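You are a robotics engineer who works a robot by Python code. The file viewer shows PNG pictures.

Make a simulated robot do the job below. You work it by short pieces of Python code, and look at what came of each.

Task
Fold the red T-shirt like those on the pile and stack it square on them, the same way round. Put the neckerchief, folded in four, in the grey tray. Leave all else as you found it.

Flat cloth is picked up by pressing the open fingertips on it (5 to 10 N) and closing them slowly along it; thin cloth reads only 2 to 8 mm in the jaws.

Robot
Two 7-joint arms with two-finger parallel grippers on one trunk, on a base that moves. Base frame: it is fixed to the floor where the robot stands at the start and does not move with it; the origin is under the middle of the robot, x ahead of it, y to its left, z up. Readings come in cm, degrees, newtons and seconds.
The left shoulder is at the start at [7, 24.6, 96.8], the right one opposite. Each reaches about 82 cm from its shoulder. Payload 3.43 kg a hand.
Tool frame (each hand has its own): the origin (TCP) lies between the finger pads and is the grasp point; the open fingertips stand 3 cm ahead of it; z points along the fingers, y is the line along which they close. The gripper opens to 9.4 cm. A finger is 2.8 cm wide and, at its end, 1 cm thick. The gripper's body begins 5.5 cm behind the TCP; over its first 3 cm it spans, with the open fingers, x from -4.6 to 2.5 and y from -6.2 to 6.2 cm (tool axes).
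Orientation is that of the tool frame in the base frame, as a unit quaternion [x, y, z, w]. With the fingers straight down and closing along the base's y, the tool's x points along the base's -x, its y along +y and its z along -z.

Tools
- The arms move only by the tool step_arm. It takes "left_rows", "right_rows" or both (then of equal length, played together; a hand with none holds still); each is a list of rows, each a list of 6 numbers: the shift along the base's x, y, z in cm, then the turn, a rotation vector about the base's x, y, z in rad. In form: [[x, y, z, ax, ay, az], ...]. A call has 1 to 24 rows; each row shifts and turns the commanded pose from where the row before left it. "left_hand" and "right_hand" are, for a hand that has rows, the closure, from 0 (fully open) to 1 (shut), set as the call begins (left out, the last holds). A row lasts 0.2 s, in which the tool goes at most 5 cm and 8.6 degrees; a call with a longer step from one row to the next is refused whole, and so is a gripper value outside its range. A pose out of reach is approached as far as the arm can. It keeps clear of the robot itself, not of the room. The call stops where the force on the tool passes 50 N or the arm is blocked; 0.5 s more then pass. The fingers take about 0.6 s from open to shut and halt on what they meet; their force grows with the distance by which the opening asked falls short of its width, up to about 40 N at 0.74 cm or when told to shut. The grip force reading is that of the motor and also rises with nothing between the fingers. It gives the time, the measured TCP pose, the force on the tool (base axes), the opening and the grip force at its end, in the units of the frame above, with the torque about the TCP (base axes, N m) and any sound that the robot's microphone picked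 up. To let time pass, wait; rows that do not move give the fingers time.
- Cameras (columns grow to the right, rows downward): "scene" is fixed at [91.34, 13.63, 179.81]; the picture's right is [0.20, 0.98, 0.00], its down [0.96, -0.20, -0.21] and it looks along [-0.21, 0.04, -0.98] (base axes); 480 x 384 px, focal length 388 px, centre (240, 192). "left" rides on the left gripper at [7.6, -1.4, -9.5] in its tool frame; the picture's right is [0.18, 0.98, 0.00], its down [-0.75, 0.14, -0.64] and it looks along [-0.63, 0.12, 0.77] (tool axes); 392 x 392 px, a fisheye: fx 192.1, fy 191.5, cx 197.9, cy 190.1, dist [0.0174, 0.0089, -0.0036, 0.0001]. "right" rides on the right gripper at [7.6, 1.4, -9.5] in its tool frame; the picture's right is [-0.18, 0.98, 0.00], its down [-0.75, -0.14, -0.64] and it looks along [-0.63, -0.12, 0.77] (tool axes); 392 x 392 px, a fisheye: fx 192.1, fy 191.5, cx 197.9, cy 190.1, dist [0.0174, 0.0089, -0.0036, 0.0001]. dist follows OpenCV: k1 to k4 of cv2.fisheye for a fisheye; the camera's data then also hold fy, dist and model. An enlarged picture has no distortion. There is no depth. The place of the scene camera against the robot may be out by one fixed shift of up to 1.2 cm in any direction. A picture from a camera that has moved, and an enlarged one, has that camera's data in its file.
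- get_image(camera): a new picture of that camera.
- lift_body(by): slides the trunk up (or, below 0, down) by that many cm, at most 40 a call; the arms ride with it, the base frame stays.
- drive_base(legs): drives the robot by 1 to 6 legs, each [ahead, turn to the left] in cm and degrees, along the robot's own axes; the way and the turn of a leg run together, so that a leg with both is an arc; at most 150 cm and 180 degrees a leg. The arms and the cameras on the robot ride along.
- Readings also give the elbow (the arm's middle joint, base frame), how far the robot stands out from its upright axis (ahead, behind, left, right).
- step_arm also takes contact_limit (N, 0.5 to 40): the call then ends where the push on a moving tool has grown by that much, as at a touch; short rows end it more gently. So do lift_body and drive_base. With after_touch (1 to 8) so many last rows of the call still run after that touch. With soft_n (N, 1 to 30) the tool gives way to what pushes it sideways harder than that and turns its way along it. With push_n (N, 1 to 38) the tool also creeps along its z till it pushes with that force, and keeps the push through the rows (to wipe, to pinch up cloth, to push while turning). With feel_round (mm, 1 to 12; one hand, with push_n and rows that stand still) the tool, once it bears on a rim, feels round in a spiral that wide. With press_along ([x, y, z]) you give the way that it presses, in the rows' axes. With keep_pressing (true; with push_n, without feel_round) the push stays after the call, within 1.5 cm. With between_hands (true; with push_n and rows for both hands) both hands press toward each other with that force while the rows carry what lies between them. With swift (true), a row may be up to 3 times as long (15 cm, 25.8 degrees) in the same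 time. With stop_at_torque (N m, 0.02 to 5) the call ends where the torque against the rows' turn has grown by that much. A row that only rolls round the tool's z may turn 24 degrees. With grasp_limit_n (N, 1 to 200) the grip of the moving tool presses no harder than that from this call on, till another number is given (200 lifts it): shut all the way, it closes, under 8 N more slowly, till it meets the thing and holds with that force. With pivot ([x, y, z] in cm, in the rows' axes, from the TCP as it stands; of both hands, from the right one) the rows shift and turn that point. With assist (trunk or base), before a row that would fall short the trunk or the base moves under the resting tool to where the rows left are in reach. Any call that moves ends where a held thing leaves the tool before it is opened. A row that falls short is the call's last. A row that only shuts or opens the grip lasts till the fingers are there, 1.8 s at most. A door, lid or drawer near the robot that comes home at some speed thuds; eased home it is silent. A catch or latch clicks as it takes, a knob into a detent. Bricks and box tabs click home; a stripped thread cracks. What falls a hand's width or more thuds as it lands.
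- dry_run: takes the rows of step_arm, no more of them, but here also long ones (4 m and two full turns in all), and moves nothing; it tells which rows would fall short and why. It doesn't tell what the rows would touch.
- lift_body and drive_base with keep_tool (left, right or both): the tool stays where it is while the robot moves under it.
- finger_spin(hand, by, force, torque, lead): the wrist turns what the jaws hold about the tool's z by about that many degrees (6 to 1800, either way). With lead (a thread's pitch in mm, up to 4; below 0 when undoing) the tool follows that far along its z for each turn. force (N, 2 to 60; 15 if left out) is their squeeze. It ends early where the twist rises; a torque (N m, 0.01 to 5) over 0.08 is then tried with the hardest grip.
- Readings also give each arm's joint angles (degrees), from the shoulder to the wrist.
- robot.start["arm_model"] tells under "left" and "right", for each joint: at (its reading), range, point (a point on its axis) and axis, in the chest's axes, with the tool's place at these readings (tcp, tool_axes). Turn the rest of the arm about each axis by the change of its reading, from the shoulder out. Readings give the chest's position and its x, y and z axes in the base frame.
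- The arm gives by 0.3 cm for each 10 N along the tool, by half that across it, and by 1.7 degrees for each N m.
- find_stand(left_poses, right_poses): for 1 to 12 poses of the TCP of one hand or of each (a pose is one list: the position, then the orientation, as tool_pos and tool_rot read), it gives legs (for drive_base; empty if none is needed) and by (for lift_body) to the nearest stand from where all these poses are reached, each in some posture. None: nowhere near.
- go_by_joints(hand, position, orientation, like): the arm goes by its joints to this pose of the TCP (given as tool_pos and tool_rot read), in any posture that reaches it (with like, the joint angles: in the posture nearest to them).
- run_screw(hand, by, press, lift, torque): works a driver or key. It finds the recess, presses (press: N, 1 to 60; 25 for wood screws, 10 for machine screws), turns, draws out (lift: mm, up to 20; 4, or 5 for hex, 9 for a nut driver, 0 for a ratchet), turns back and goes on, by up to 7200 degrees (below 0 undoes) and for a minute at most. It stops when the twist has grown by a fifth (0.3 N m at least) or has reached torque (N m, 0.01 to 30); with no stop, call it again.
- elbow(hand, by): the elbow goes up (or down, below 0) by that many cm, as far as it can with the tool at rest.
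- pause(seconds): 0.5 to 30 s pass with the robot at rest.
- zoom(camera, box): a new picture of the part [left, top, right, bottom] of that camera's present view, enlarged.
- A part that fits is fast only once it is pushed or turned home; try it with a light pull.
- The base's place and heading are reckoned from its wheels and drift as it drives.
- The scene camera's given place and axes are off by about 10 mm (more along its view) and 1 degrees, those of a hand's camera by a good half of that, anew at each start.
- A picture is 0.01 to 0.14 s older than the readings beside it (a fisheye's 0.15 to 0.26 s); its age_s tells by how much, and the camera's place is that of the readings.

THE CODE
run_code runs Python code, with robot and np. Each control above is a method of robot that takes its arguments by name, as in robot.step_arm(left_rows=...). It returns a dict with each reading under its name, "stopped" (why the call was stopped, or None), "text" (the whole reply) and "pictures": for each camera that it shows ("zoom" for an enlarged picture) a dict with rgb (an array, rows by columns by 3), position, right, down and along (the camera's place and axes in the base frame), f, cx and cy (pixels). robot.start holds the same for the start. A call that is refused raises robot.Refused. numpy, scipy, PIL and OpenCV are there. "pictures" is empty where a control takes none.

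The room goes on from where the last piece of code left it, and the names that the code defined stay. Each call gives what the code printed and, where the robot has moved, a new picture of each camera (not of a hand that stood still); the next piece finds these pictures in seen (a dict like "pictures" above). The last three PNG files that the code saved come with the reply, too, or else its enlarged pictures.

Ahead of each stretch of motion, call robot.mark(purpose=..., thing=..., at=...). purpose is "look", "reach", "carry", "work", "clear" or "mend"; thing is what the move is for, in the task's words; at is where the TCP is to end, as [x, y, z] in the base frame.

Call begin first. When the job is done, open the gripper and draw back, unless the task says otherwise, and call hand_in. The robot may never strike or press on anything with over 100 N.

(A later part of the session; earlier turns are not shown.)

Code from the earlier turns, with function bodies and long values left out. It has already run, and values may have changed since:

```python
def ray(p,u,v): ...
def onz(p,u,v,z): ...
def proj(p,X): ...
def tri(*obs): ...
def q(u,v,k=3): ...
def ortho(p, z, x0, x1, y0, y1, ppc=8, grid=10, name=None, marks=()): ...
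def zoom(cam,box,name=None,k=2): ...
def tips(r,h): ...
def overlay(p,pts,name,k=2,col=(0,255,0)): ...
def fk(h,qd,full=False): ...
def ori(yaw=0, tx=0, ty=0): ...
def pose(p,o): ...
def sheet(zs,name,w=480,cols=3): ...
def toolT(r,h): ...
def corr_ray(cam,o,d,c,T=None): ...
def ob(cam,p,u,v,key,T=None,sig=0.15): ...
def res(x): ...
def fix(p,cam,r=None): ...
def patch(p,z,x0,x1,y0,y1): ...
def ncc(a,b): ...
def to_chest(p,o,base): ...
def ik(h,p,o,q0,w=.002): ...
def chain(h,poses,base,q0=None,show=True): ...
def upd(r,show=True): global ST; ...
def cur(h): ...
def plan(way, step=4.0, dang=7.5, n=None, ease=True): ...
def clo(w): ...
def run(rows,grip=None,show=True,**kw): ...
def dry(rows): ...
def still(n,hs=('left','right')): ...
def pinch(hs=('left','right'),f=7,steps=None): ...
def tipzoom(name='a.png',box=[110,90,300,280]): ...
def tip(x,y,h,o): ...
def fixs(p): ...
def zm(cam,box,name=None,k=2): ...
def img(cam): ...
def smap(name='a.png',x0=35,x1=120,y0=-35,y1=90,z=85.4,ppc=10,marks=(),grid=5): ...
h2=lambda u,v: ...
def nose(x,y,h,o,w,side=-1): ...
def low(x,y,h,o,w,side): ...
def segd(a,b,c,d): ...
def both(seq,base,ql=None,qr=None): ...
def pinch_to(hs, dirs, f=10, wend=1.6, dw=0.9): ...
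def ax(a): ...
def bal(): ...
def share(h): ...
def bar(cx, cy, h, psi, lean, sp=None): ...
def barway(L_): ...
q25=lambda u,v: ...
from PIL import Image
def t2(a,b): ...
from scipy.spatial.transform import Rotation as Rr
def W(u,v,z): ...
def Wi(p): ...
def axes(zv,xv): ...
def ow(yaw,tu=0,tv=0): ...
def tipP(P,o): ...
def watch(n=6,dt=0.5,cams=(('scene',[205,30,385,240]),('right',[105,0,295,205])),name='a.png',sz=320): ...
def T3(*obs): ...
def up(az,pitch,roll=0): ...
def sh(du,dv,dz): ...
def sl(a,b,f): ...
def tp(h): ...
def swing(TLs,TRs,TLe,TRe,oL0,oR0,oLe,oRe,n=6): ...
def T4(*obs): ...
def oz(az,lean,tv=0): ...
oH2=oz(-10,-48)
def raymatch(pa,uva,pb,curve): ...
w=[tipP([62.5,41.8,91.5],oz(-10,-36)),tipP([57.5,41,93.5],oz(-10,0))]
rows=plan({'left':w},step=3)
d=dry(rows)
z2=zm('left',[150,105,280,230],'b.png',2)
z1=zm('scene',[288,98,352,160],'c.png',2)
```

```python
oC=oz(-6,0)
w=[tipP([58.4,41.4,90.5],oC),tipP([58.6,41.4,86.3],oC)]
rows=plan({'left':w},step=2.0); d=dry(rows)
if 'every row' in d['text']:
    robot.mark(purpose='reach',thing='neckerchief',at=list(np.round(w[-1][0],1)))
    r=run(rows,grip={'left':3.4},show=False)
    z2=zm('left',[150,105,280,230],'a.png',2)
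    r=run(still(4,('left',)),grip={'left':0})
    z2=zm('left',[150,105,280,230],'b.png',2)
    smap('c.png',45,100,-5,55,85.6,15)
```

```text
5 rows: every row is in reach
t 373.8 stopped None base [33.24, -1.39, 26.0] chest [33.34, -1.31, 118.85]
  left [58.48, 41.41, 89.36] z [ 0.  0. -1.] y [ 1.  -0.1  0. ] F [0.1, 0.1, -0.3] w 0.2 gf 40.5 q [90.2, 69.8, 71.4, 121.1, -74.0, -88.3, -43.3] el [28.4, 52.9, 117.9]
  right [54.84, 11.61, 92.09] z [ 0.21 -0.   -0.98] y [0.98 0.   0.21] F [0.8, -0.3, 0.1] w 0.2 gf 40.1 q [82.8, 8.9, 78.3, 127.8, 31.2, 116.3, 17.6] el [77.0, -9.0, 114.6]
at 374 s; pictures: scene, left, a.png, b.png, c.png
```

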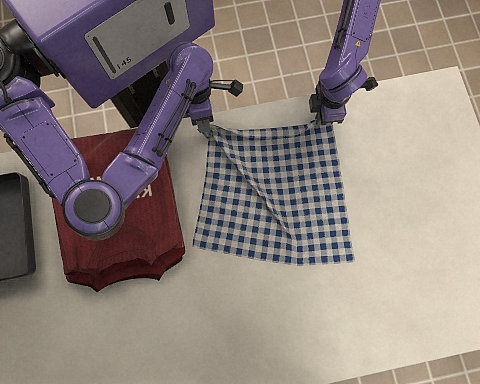

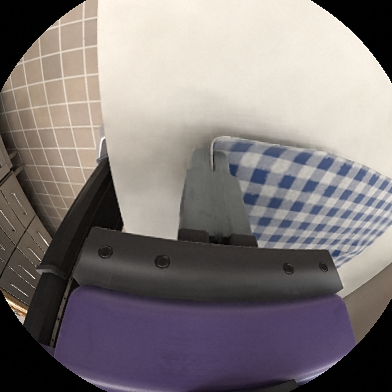

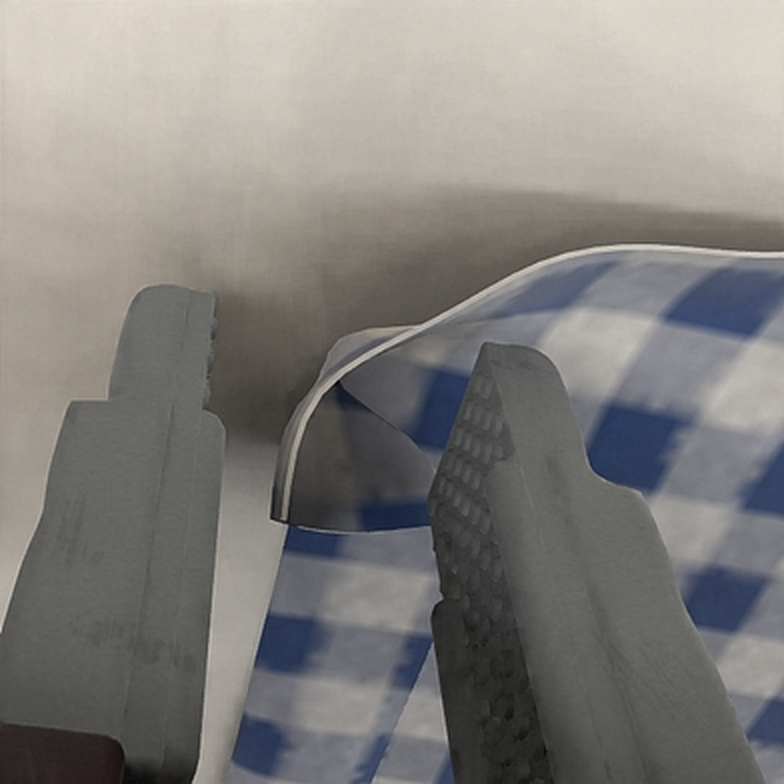

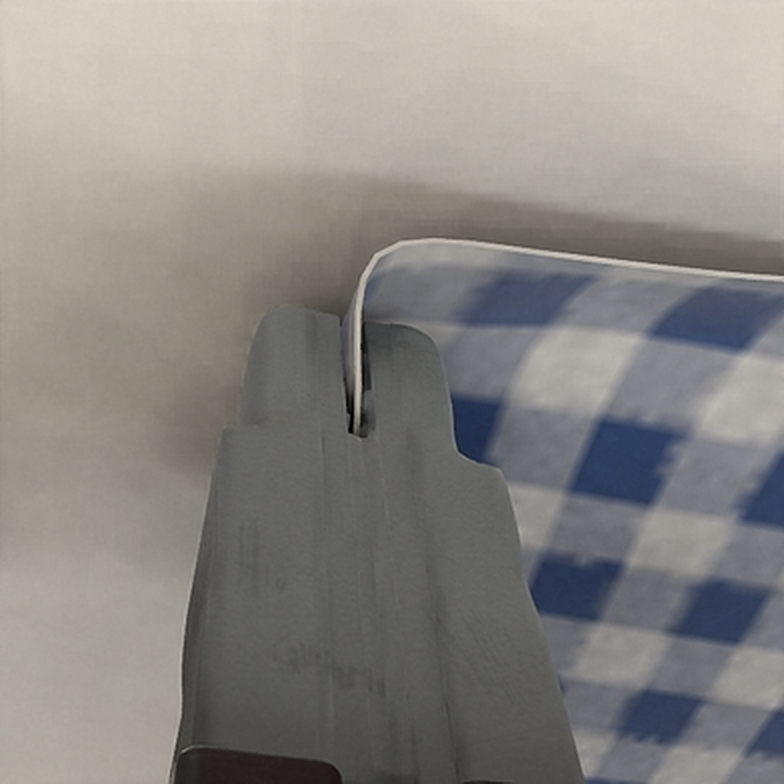

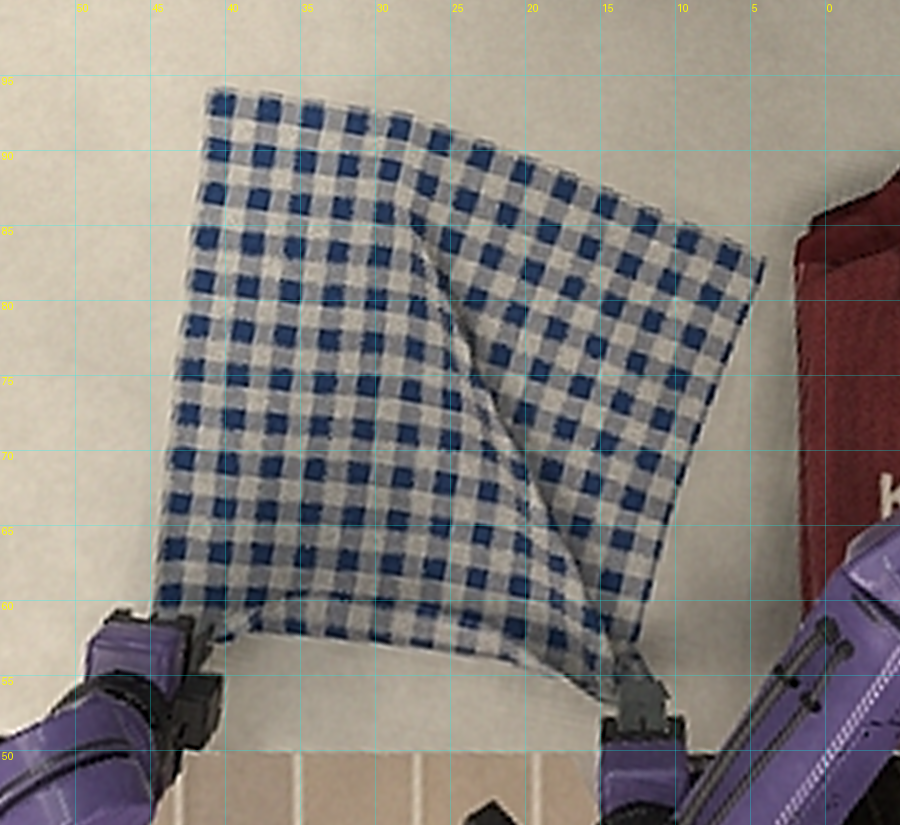

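```python
wl=[tipP([56.0,42.3,91],ori(-95,8,-10)),tipP([54.8,42.5,102],ori(-94,0,-16))]
wr=[tipP([53.5,9.8,92],ori(-92,8,10)),tipP([52.5,9.5,102],ori(-94,-4,16))]
rows=plan({'left':wl,'right':wr},step=2.0); d=dry(rows)
if 'every row' in d['text']:
    robot.mark(purpose='work',thing='neckerchief',at=list(np.round(wr[-1][0],1)))
    r=run(rows)
    z1=zm('scene',[165,50,375,250],'a.png',2)
    smap('c.png',45,100,-5,55,85.6,15)
```

```text
10 rows: right hand would fall short: row 7, 8, 10 (row 7: joint 4 at its end (1 is at the shoulder); short by 1.7 cm and 2.0 degrees; the last pose is in reach with the trunk moved by -5.0 cm; with assist the robot looks for a place from which the rows are in reach)
at 374 s; pictures: scene
```

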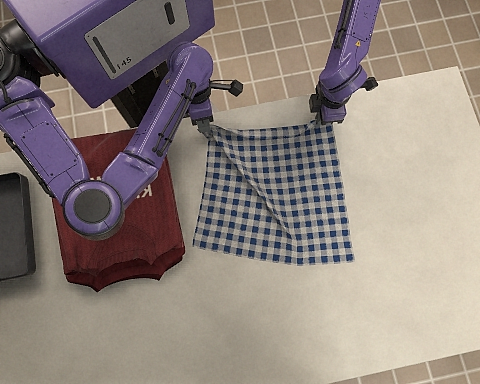

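```python
wl=[tipP([56.0,42.8,91],ori(-95,8,-8)),tipP([55.3,43,102],ori(-94,0,-12))]
for a,b in ((-6,8),(-8,5),(-8,0)):
    wr=[tipP([53.8,10.3,92],ori(-92,6,4)),tipP([53,10,102],ori(-94,a,b))]
    rows=plan({'left':wl,'right':wr},step=2.0); d=dry(rows)
    if 'every row' in d['text']: break
if 'every row' in d['text']:
    robot.mark(purpose='work',thing='neckerchief',at=list(np.round(wr[-1][0],1)))
    r=run(rows)
    z1=zm('scene',[165,50,375,250],'a.png',2)
    smap('c.png',45,100,-5,55,85.6,15)
```

```text
10 rows: every row is in reach
t 376.4 stopped None base [33.24, -1.39, 26.0] chest [33.36, -1.32, 118.85]
  left [55.27, 43.45, 104.96] z [ 0.   -0.21 -0.98] y [ 1.   -0.08  0.02] F [-0.8, -4.0, -0.7] w 0.2 gf 39.5 q [107.1, 82.1, 80.2, 121.5, -35.5, -112.3, -44.0] el [22.1, 52.2, 120.4]
  right [53.3, 9.59, 105.02] z [-0.1   0.14 -0.98] y [ 0.99 -0.06 -0.11] F [0.9, 2.5, 0.0] w 0.2 gf 40.3 q [80.2, 21.8, 106.1, 138.5, 51.0, 117.1, 16.4] el [78.9, -15.3, 114.9]
at 376 s; pictures: scene, right, left, a.png, c.png
```

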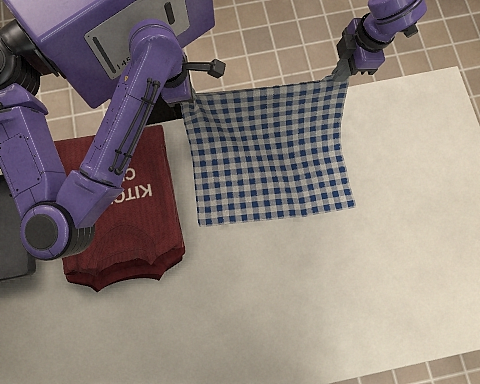

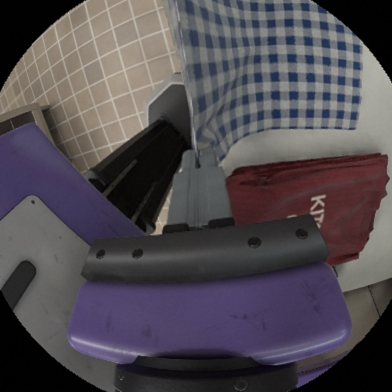

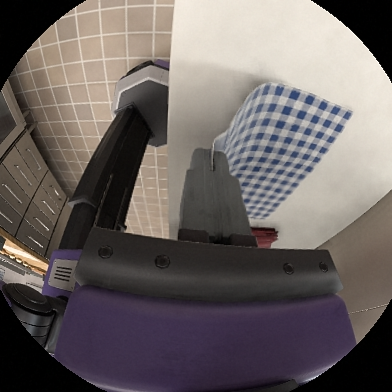

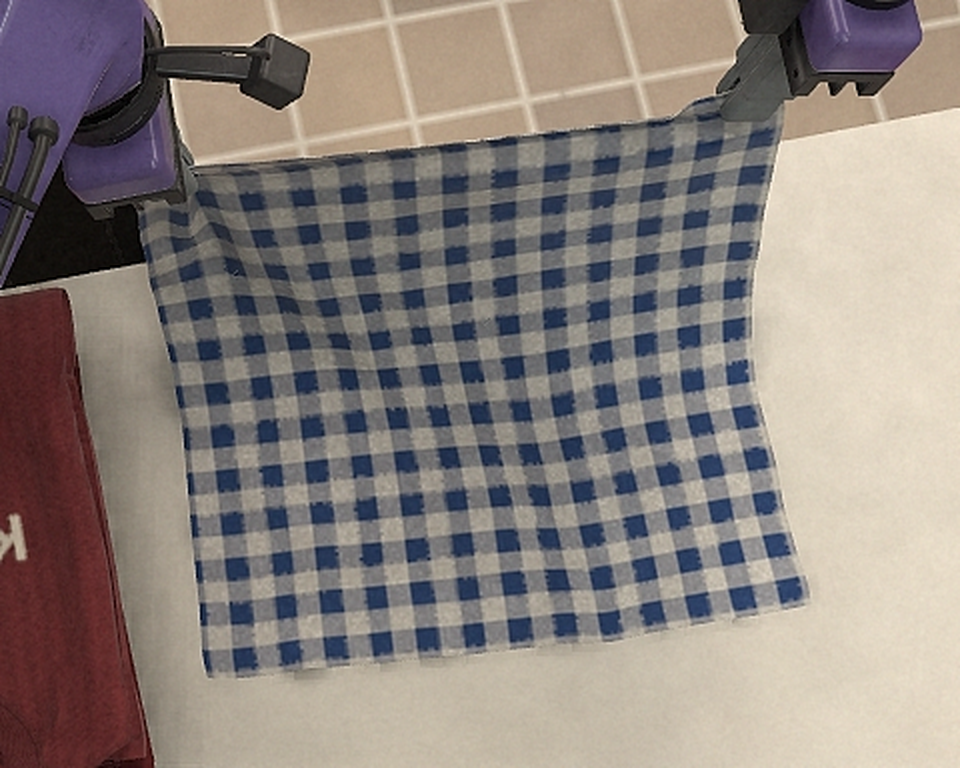

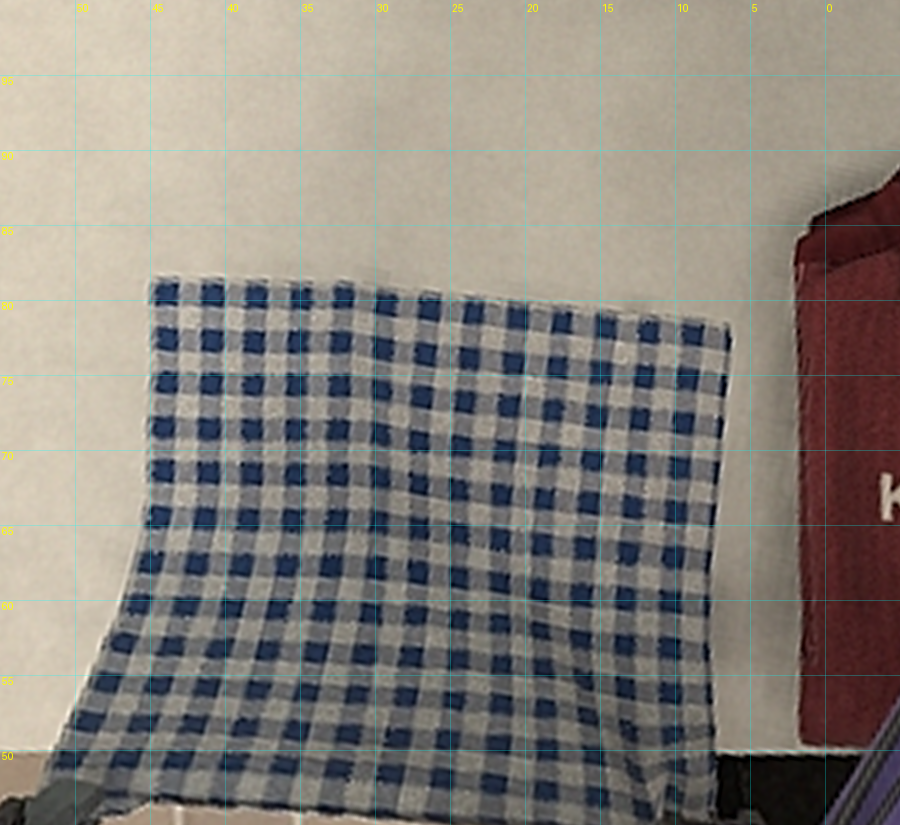

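```python
path=[(5.0,101.8,0.15),(11.0,99.3,0.4),(16.5,94.2,0.75),(20.5,89.6,0.95),(21.6,88.2,1)]
e=np.array([0.997,-0.078]); 
wl=[];wr=[]
for s,z,f in path:
    pr_=np.array([53.1,11.5])+s*e; pl_=pr_+32.7*np.array([0.078,0.997])
    k=min(1,s/15)
    pr_=pr_+np.array([0,-1.5*(1-k)]); pl_=pl_+np.array([0,-1.3*(1-k)])
    wr.append(tipP([*pr_,z],Rr.from_euler('z',-4.5,degrees=True)*ori(-90,-6-32*f,8-2*f)))
    wl.append(tipP([*pl_,z],Rr.from_euler('z',-4.5,degrees=True)*ori(-90,-20*f,-12+8*f)))
    print(np.round(pr_,1),np.round(pl_,1),z)
rows=plan({'left':wl,'right':wr},step=2.2); d=dry(rows)
if 'every row' in d['text']:
    robot.mark(purpose='work',thing='neckerchief',at=list(np.round(wr[-1][0],1)))
    r=run(rows)
    z3=zm('right',[90,40,310,235],'a.png',2)
    z2=zm('left',[100,60,310,240],'b.png',2)
    smap('c.png',50,90,0,55,85.6,17)
```

```text
[58.1 10.1] [60.6 42.8] 101.8
[64.1 10.2] [66.6 42.9] 99.3
[69.6 10.2] [72.1 42.8] 94.2
[73.5  9.9] [76.1 42.5] 89.6
[74.6  9.8] [77.2 42.4] 88.2
15 rows: every row is in reach
t 379.9 stopped None base [33.24, -1.39, 26.0] chest [33.37, -1.34, 119.06]
  left [78.35, 42.55, 90.99] z [-0.34 -0.05 -0.94] y [ 0.94 -0.08 -0.34] F [-1.9, -4.2, 0.4] w 0.2 gf 40.0 q [85.3, 15.2, 76.8, 42.4, -38.7, -119.6, -53.0] el [52.1, 40.8, 116.0]
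  right [76.44, 9.4, 90.67] z [-0.6   0.15 -0.78] y [ 0.79 -0.03 -0.61] F [0.2, 1.5, 0.6] w 0.2 gf 39.8 q [62.0, 39.4, 105.0, 91.5, 73.3, 106.2, -44.7] el [77.2, -25.1, 108.4]
at 380 s; pictures: scene, right, left, a.png, b.png, c.png
```

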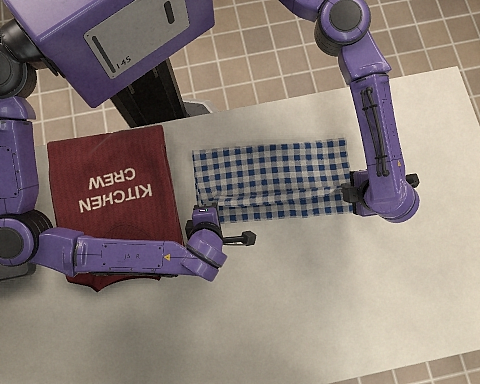

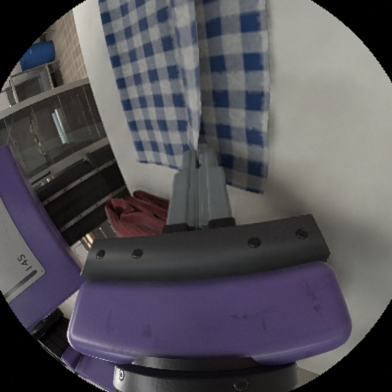

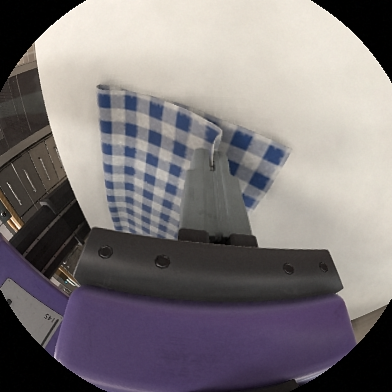

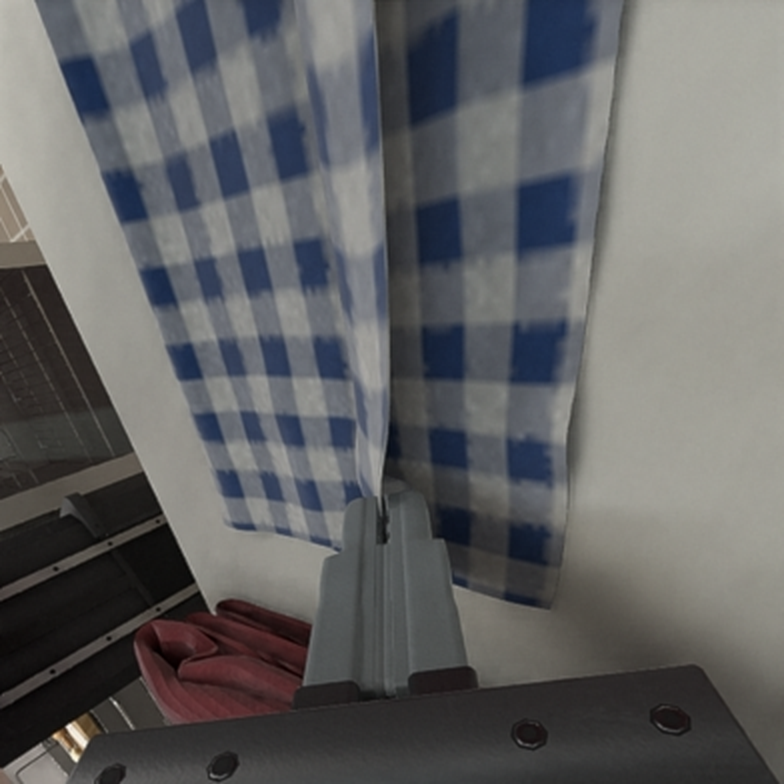

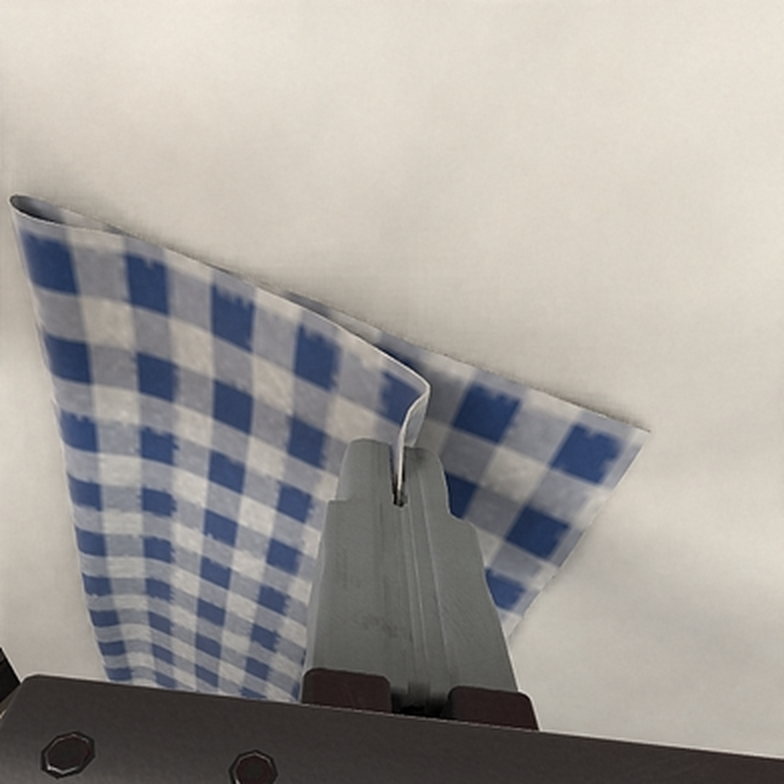

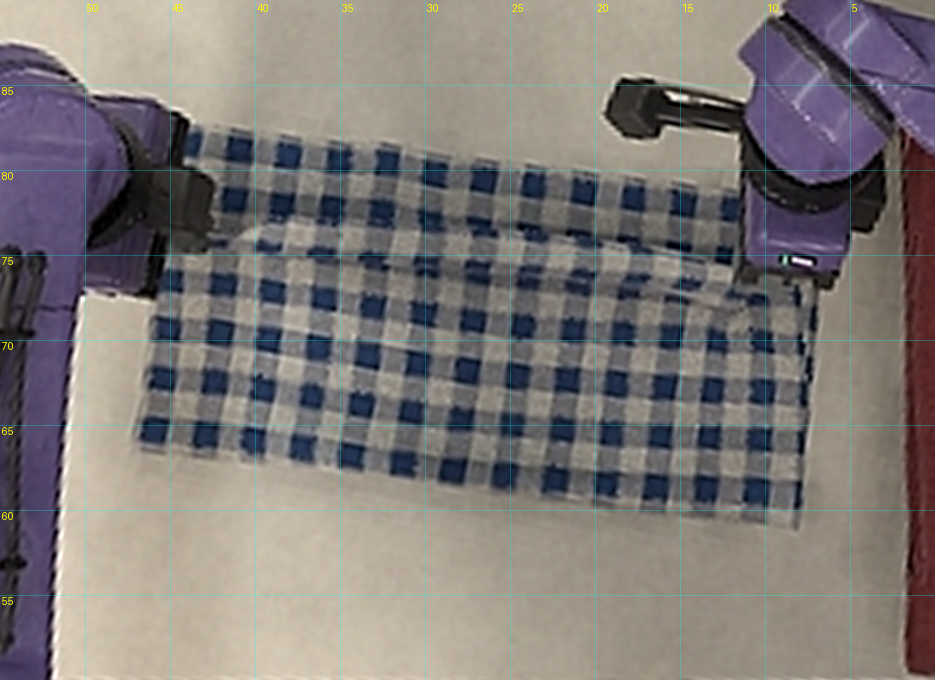

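```python
RZ=Rr.from_euler('z',-6,degrees=True)
wl=[tipP([76.9,42.5,86.6],RZ*ori(-90,-20,-2))]; wr=[tipP([73.6,9.9,86.7],RZ*ori(-90,-28,3))]
rows=plan({'left':wl,'right':wr},step=1.2)
wl2=[tipP([79.5,42.3,86.4],RZ*ori(-90,-10,0)),tipP([82.5,42.0,86.3],RZ*ori(-90,2,0)),tipP([82.5,40,92],RZ*ori(-90,4,0))]
wr2=[tipP([76.2,9.5,86.45],RZ*ori(-90,-14,0)),tipP([79.4,9.2,86.3],RZ*ori(-90,-2,0)),tipP([79.5,11,92],RZ*ori(-90,2,0))]
d=dry(plan({'left':wl+wl2,'right':wr+wr2},step=1.5))
if 'every row' in d['text']:
    robot.mark(purpose='work',thing='neckerchief',at=list(np.round(wr[-1][0],1)))
    r=run(rows,show=False)
    robot.mark(purpose='clear',thing='neckerchief',at=list(np.round(wr2[-1][0],1)))
    r=run(still(2),grip={'left':1.8,'right':1.8},show=False)
    r=run(plan({'left':wl2,'right':wr2},step=1.5))
    z3=zm('right',[90,20,310,235],'a.png',2)
    z2=zm('left',[90,60,310,240],'b.png',2)
    smap('c.png',50,90,0,55,85.9,17)
```

```text
11 rows: every row is in reach
t 383.9 stopped None base [33.24, -1.39, 26.0] chest [33.35, -1.34, 119.05]
  left [82.31, 39.98, 94.96] z [ 0.07 -0.01 -1.  ] y [ 0.99 -0.1   0.07] F [0.2, 0.2, -0.9] w 1.79 gf 0.1 q [89.4, 27.6, 82.0, 68.4, -60.0, -93.3, -53.6] el [48.1, 45.5, 118.4]
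  right [79.28, 10.97, 94.99] z [ 0.04 -0.01 -1.  ] y [ 0.99 -0.1   0.04] F [1.0, -0.3, 0.3] w 1.79 gf 0.1 q [78.7, 36.1, 94.2, 106.3, 42.5, 110.5, -23.8] el [79.2, -22.5, 114.4]
at 384 s; pictures: scene, right, left, a.png, b.png, c.png
```

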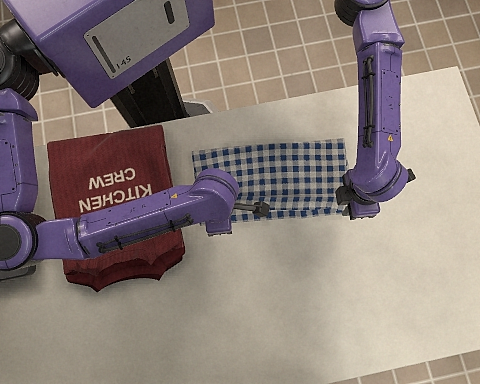

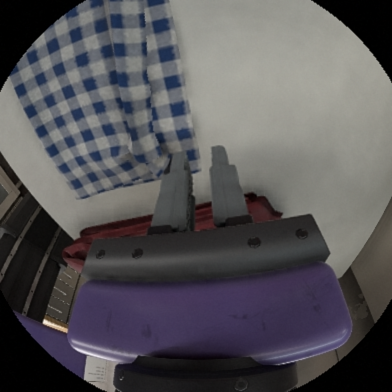

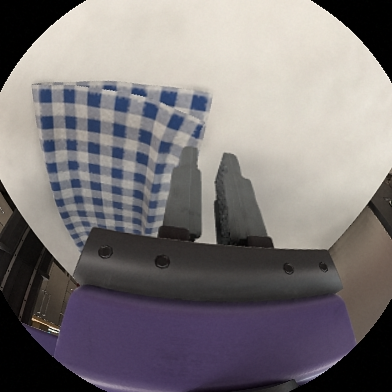

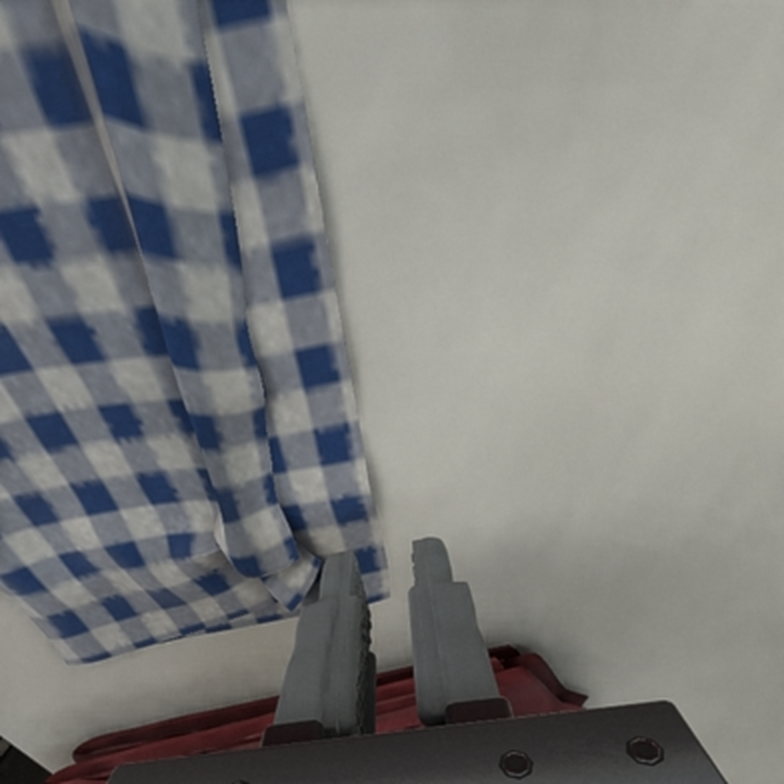

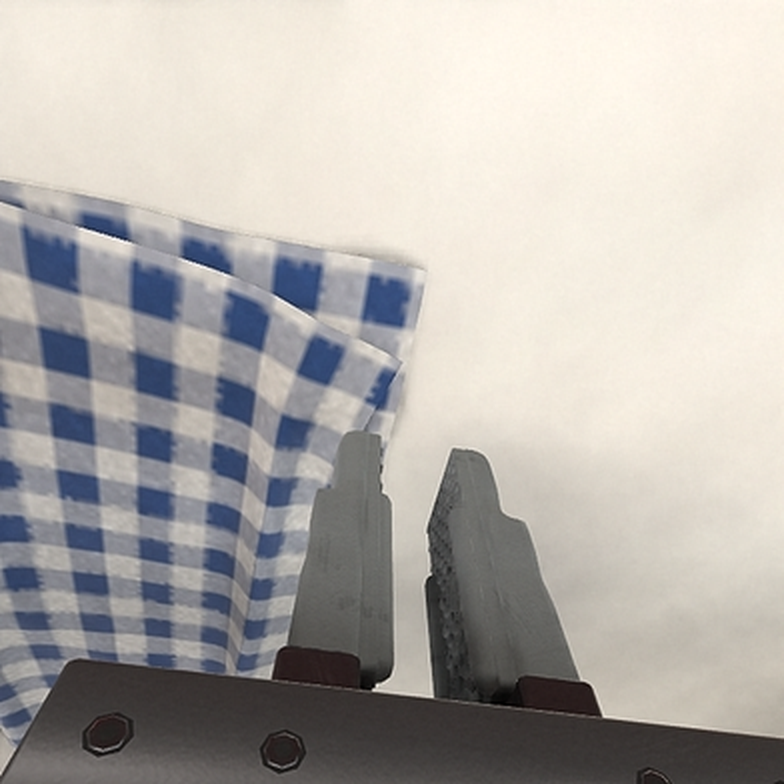

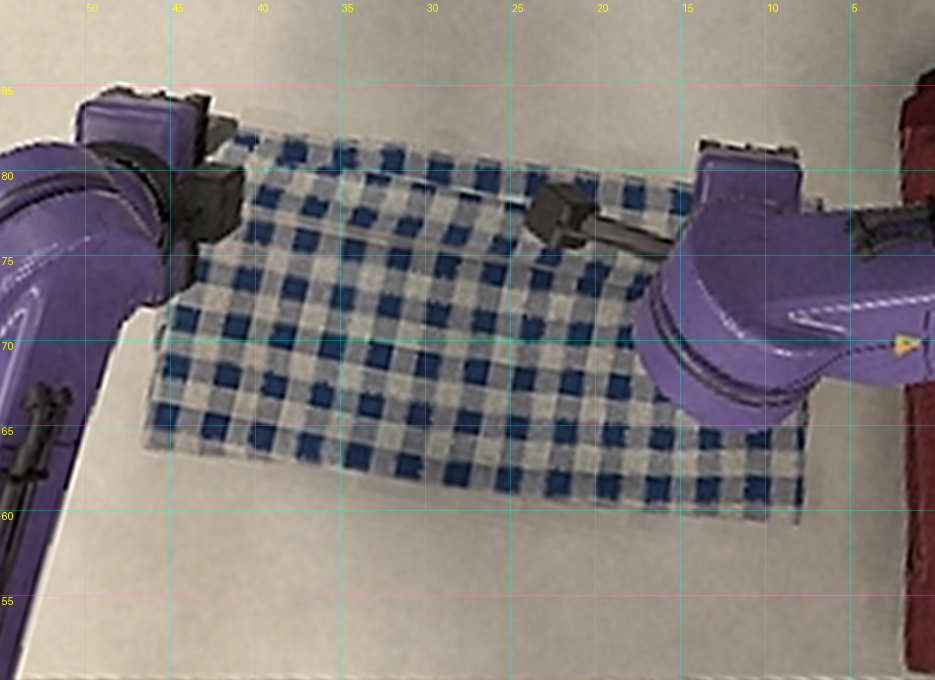

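```python
z3=zm('right',[95,105,215,215],'a.png',2)
z2=zm('left',[20,60,230,260],'b.png',2)
pr=img('right'); pl=img('left')
ortho(pr,85.9,54,86,2,34,ppc=24,grid=5,name='c.png')
```

```text
at 384 s; pictures: a.png, b.png, c.png
```

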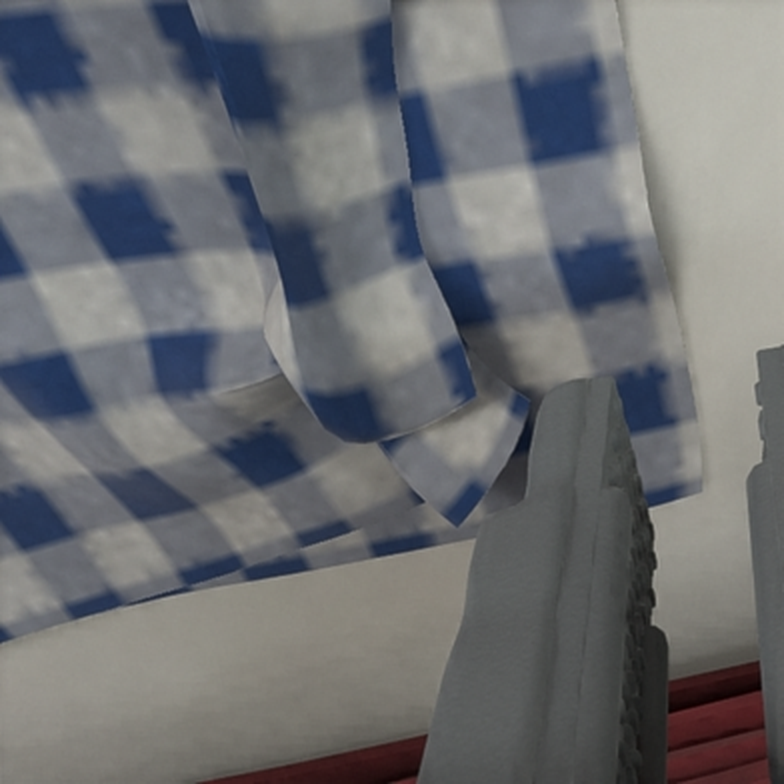

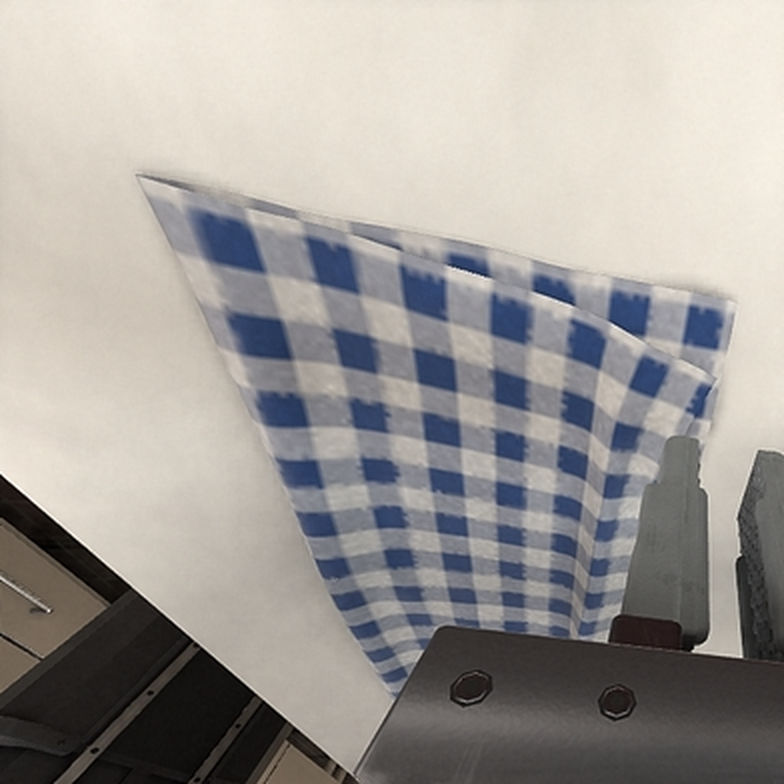

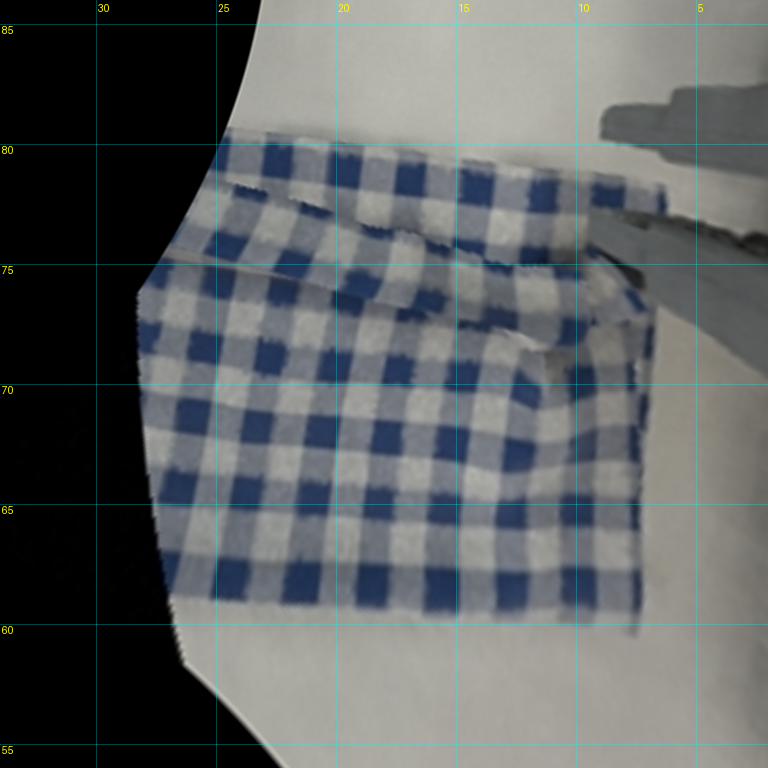

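```python
oS=Rr.from_euler('z',-8,degrees=True)*ori(-90,0,0)
w=[tipP([73.2,12.5,90.5],oS),tipP([72.5,12.5,88],oS),tipP([72.5,12.5,86.2],oS)]
rows=plan({'right':w},step=2.5); rows['right']=np.vstack([rows['right'],[[0,0,-0.4,0,0,0]]*2]); d=dry(rows)
if 'every row' in d['text']:
    robot.mark(purpose='work',thing='neckerchief',at=[73.9,12.3,88.2])
    r=run(rows,grip={'right':2.7},show=False)
    r=run(still(3,('right',)),push_n=5,keep_pressing=True)
    z3=zm('right',[110,60,290,230],'a.png',2)
    r=run({'right':np.array([[0.45,-0.06,0,0,0,0],[0.25,-0.04,0,0,0,0]])},grip={'right':4.0},push_n=5,keep_pressing=True,show=False)
    r=run({'right':np.array([[0.45,-0.06,0,0,0,0],[0.25,-0.04,0,0,0,0]])},grip={'right':5.4},push_n=5,keep_pressing=True)
    z3=zm('right',[110,60,290,230],'b.png',2)
    pr=img('right'); Image.fromarray(pr['rgb']).resize((784,784),Image.LANCZOS).save('c.png')
```

```text
7 rows: every row is in reach
t 386.8 stopped None base [33.24, -1.39, 26.0] chest [33.3, -1.34, 119.05]
  left [82.28, 39.98, 94.97] z [ 0.07 -0.01 -1.  ] y [ 0.99 -0.1   0.07] F [0.5, -0.1, -1.1] w 1.79 gf 0.0 q [89.4, 27.5, 82.0, 68.3, -59.9, -93.3, -53.7] el [48.1, 45.5, 118.4]
  right [72.57, 12.59, 88.09] z [ 0.  0. -1.] y [ 0.99 -0.14  0.  ] F [0.3, -0.7, 5.1] w 2.69 gf 0.2 q [69.1, 31.0, 91.7, 108.7, 36.7, 105.5, -11.0] el [78.1, -20.4, 109.7]
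t 388.5 stopped None base [33.24, -1.39, 26.0] chest [33.29, -1.34, 119.05]
  left [82.25, 39.99, 94.99] z [ 0.07 -0.01 -1.  ] y [ 0.99 -0.1   0.07] F [0.8, 0.1, -1.2] w 1.79 gf 0.1 q [89.4, 27.6, 82.0, 68.4, -59.9, -93.4, -53.7] el [48.1, 45.5, 118.4]
  right [73.86, 12.4, 88.07] z [-0.  0. -1.] y [ 0.99 -0.14 -0.  ] F [-0.6, -0.1, 5.8] w 5.34 gf 0.1 q [69.4, 31.7, 92.0, 107.2, 37.7, 104.9, -12.9] el [78.2, -20.8, 110.0]
at 388 s; pictures: scene, right, a.png, b.png, c.png
```

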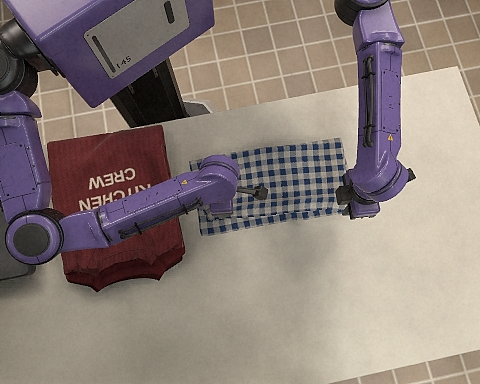

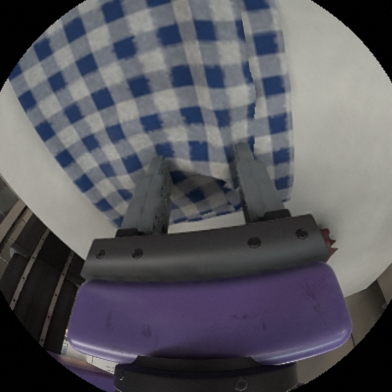

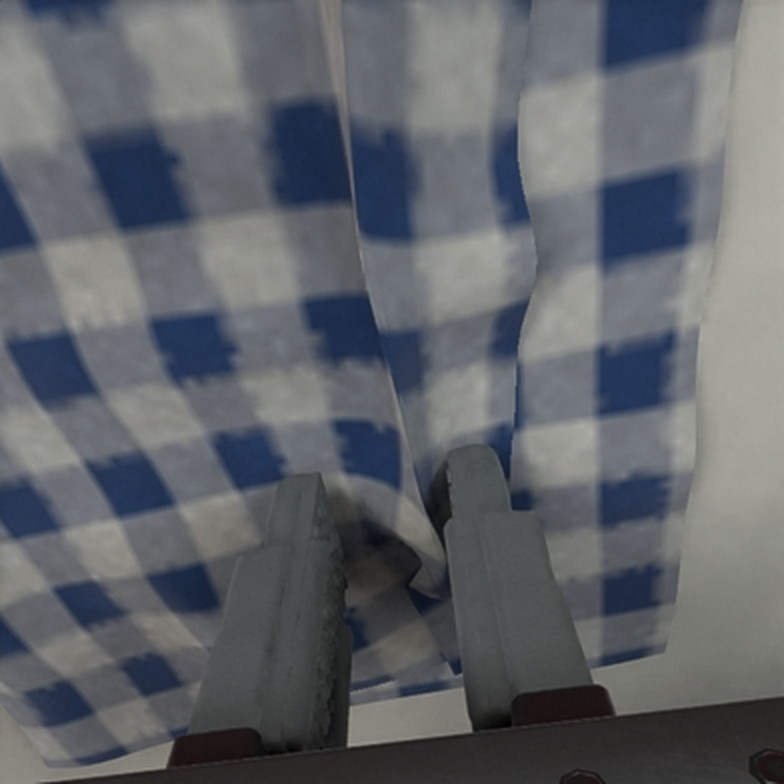

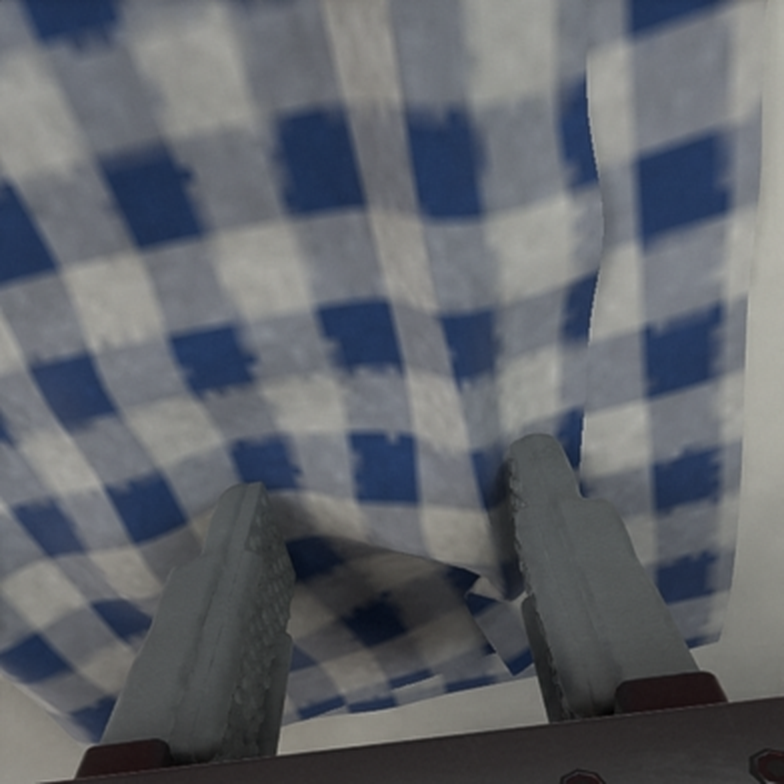

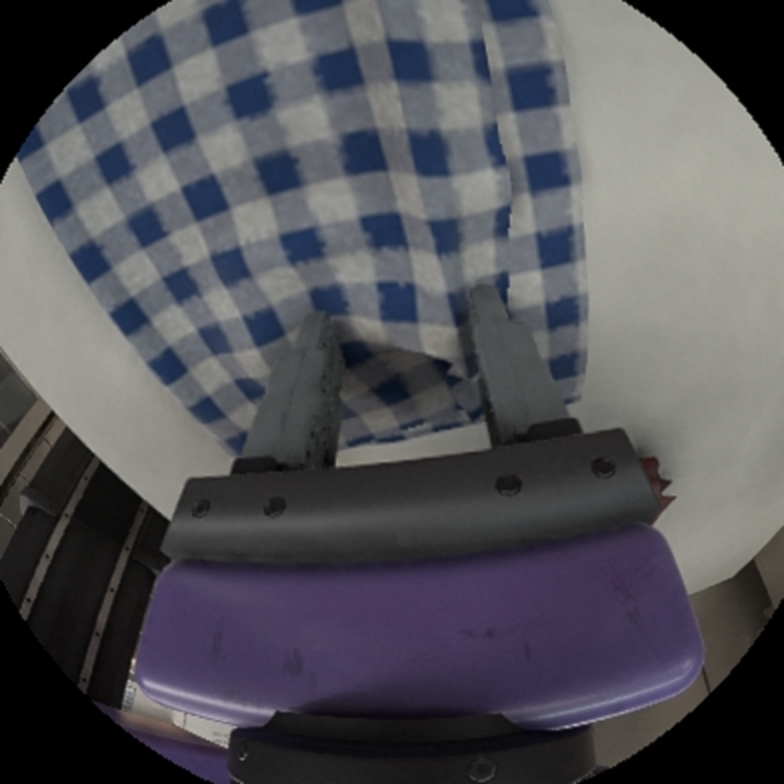

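```python
RZ=Rr.from_euler('z',-6,degrees=True)
oN=RZ*ori(0,10,0); oFar=RZ*ori(-180,-4,0)
wr=[tipP([74,12.5,89],oS),tipP([78,18.5,93],RZ*ori(-135,-2,0)),tipP([79.5,25.2,93],oFar)]
wl=[tipP([79,39,93.5],RZ*ori(-80,4,0)),tipP([68,34,94],RZ*ori(-40,7,0)),tipP([63.3,27,93],oN)]
rows=plan({'left':wl,'right':wr},step=3.5); d=dry(rows)
d2=dry(plan({'left':wl+[tipP([63.8,27,85.2],oN)],'right':wr+[tipP([78.5,25.3,85.2],oFar)]},step=3.5))
if 'every row' in d['text'] and 'every row' in d2['text']:
    robot.mark(purpose='reach',thing='neckerchief',at=list(np.round(wr[-1][0],1)))
    r=run(rows,grip={'left':4.6,'right':5.3})
    pr=img('right'); pl=img('left')
    ortho(pr,85.7,56,90,2,50,ppc=19,grid=5,name='a.png')
    ortho(pl,85.7,56,90,2,50,ppc=19,grid=5,name='b.png')
    smap('c.png',56,90,2,50,85.7,19)
```

```text
15 rows: every row is in reach
18 rows: every row is in reach
t 392.1 stopped None base [33.24, -1.39, 26.0] chest [33.34, -1.34, 119.18]
  left [62.83, 27.05, 95.95] z [ 0.17 -0.02 -0.98] y [ 0.11  0.99 -0.  ] F [0.6, 1.1, -0.9] w 4.56 gf 0.2 q [104.9, 50.5, 66.7, 131.3, -75.3, -80.9, 72.0] el [37.6, 51.3, 123.3]
  right [79.78, 25.11, 95.8] z [-0.07  0.01 -1.  ] y [-0.11 -0.99 -0.  ] F [1.1, -0.7, -0.1] w 5.34 gf 0.1 q [72.5, 5.8, 107.6, 69.2, 30.5, 120.9, 50.8] el [75.7, -8.0, 111.3]
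at 392 s; pictures: scene, right, left, a.png, b.png, c.png
```

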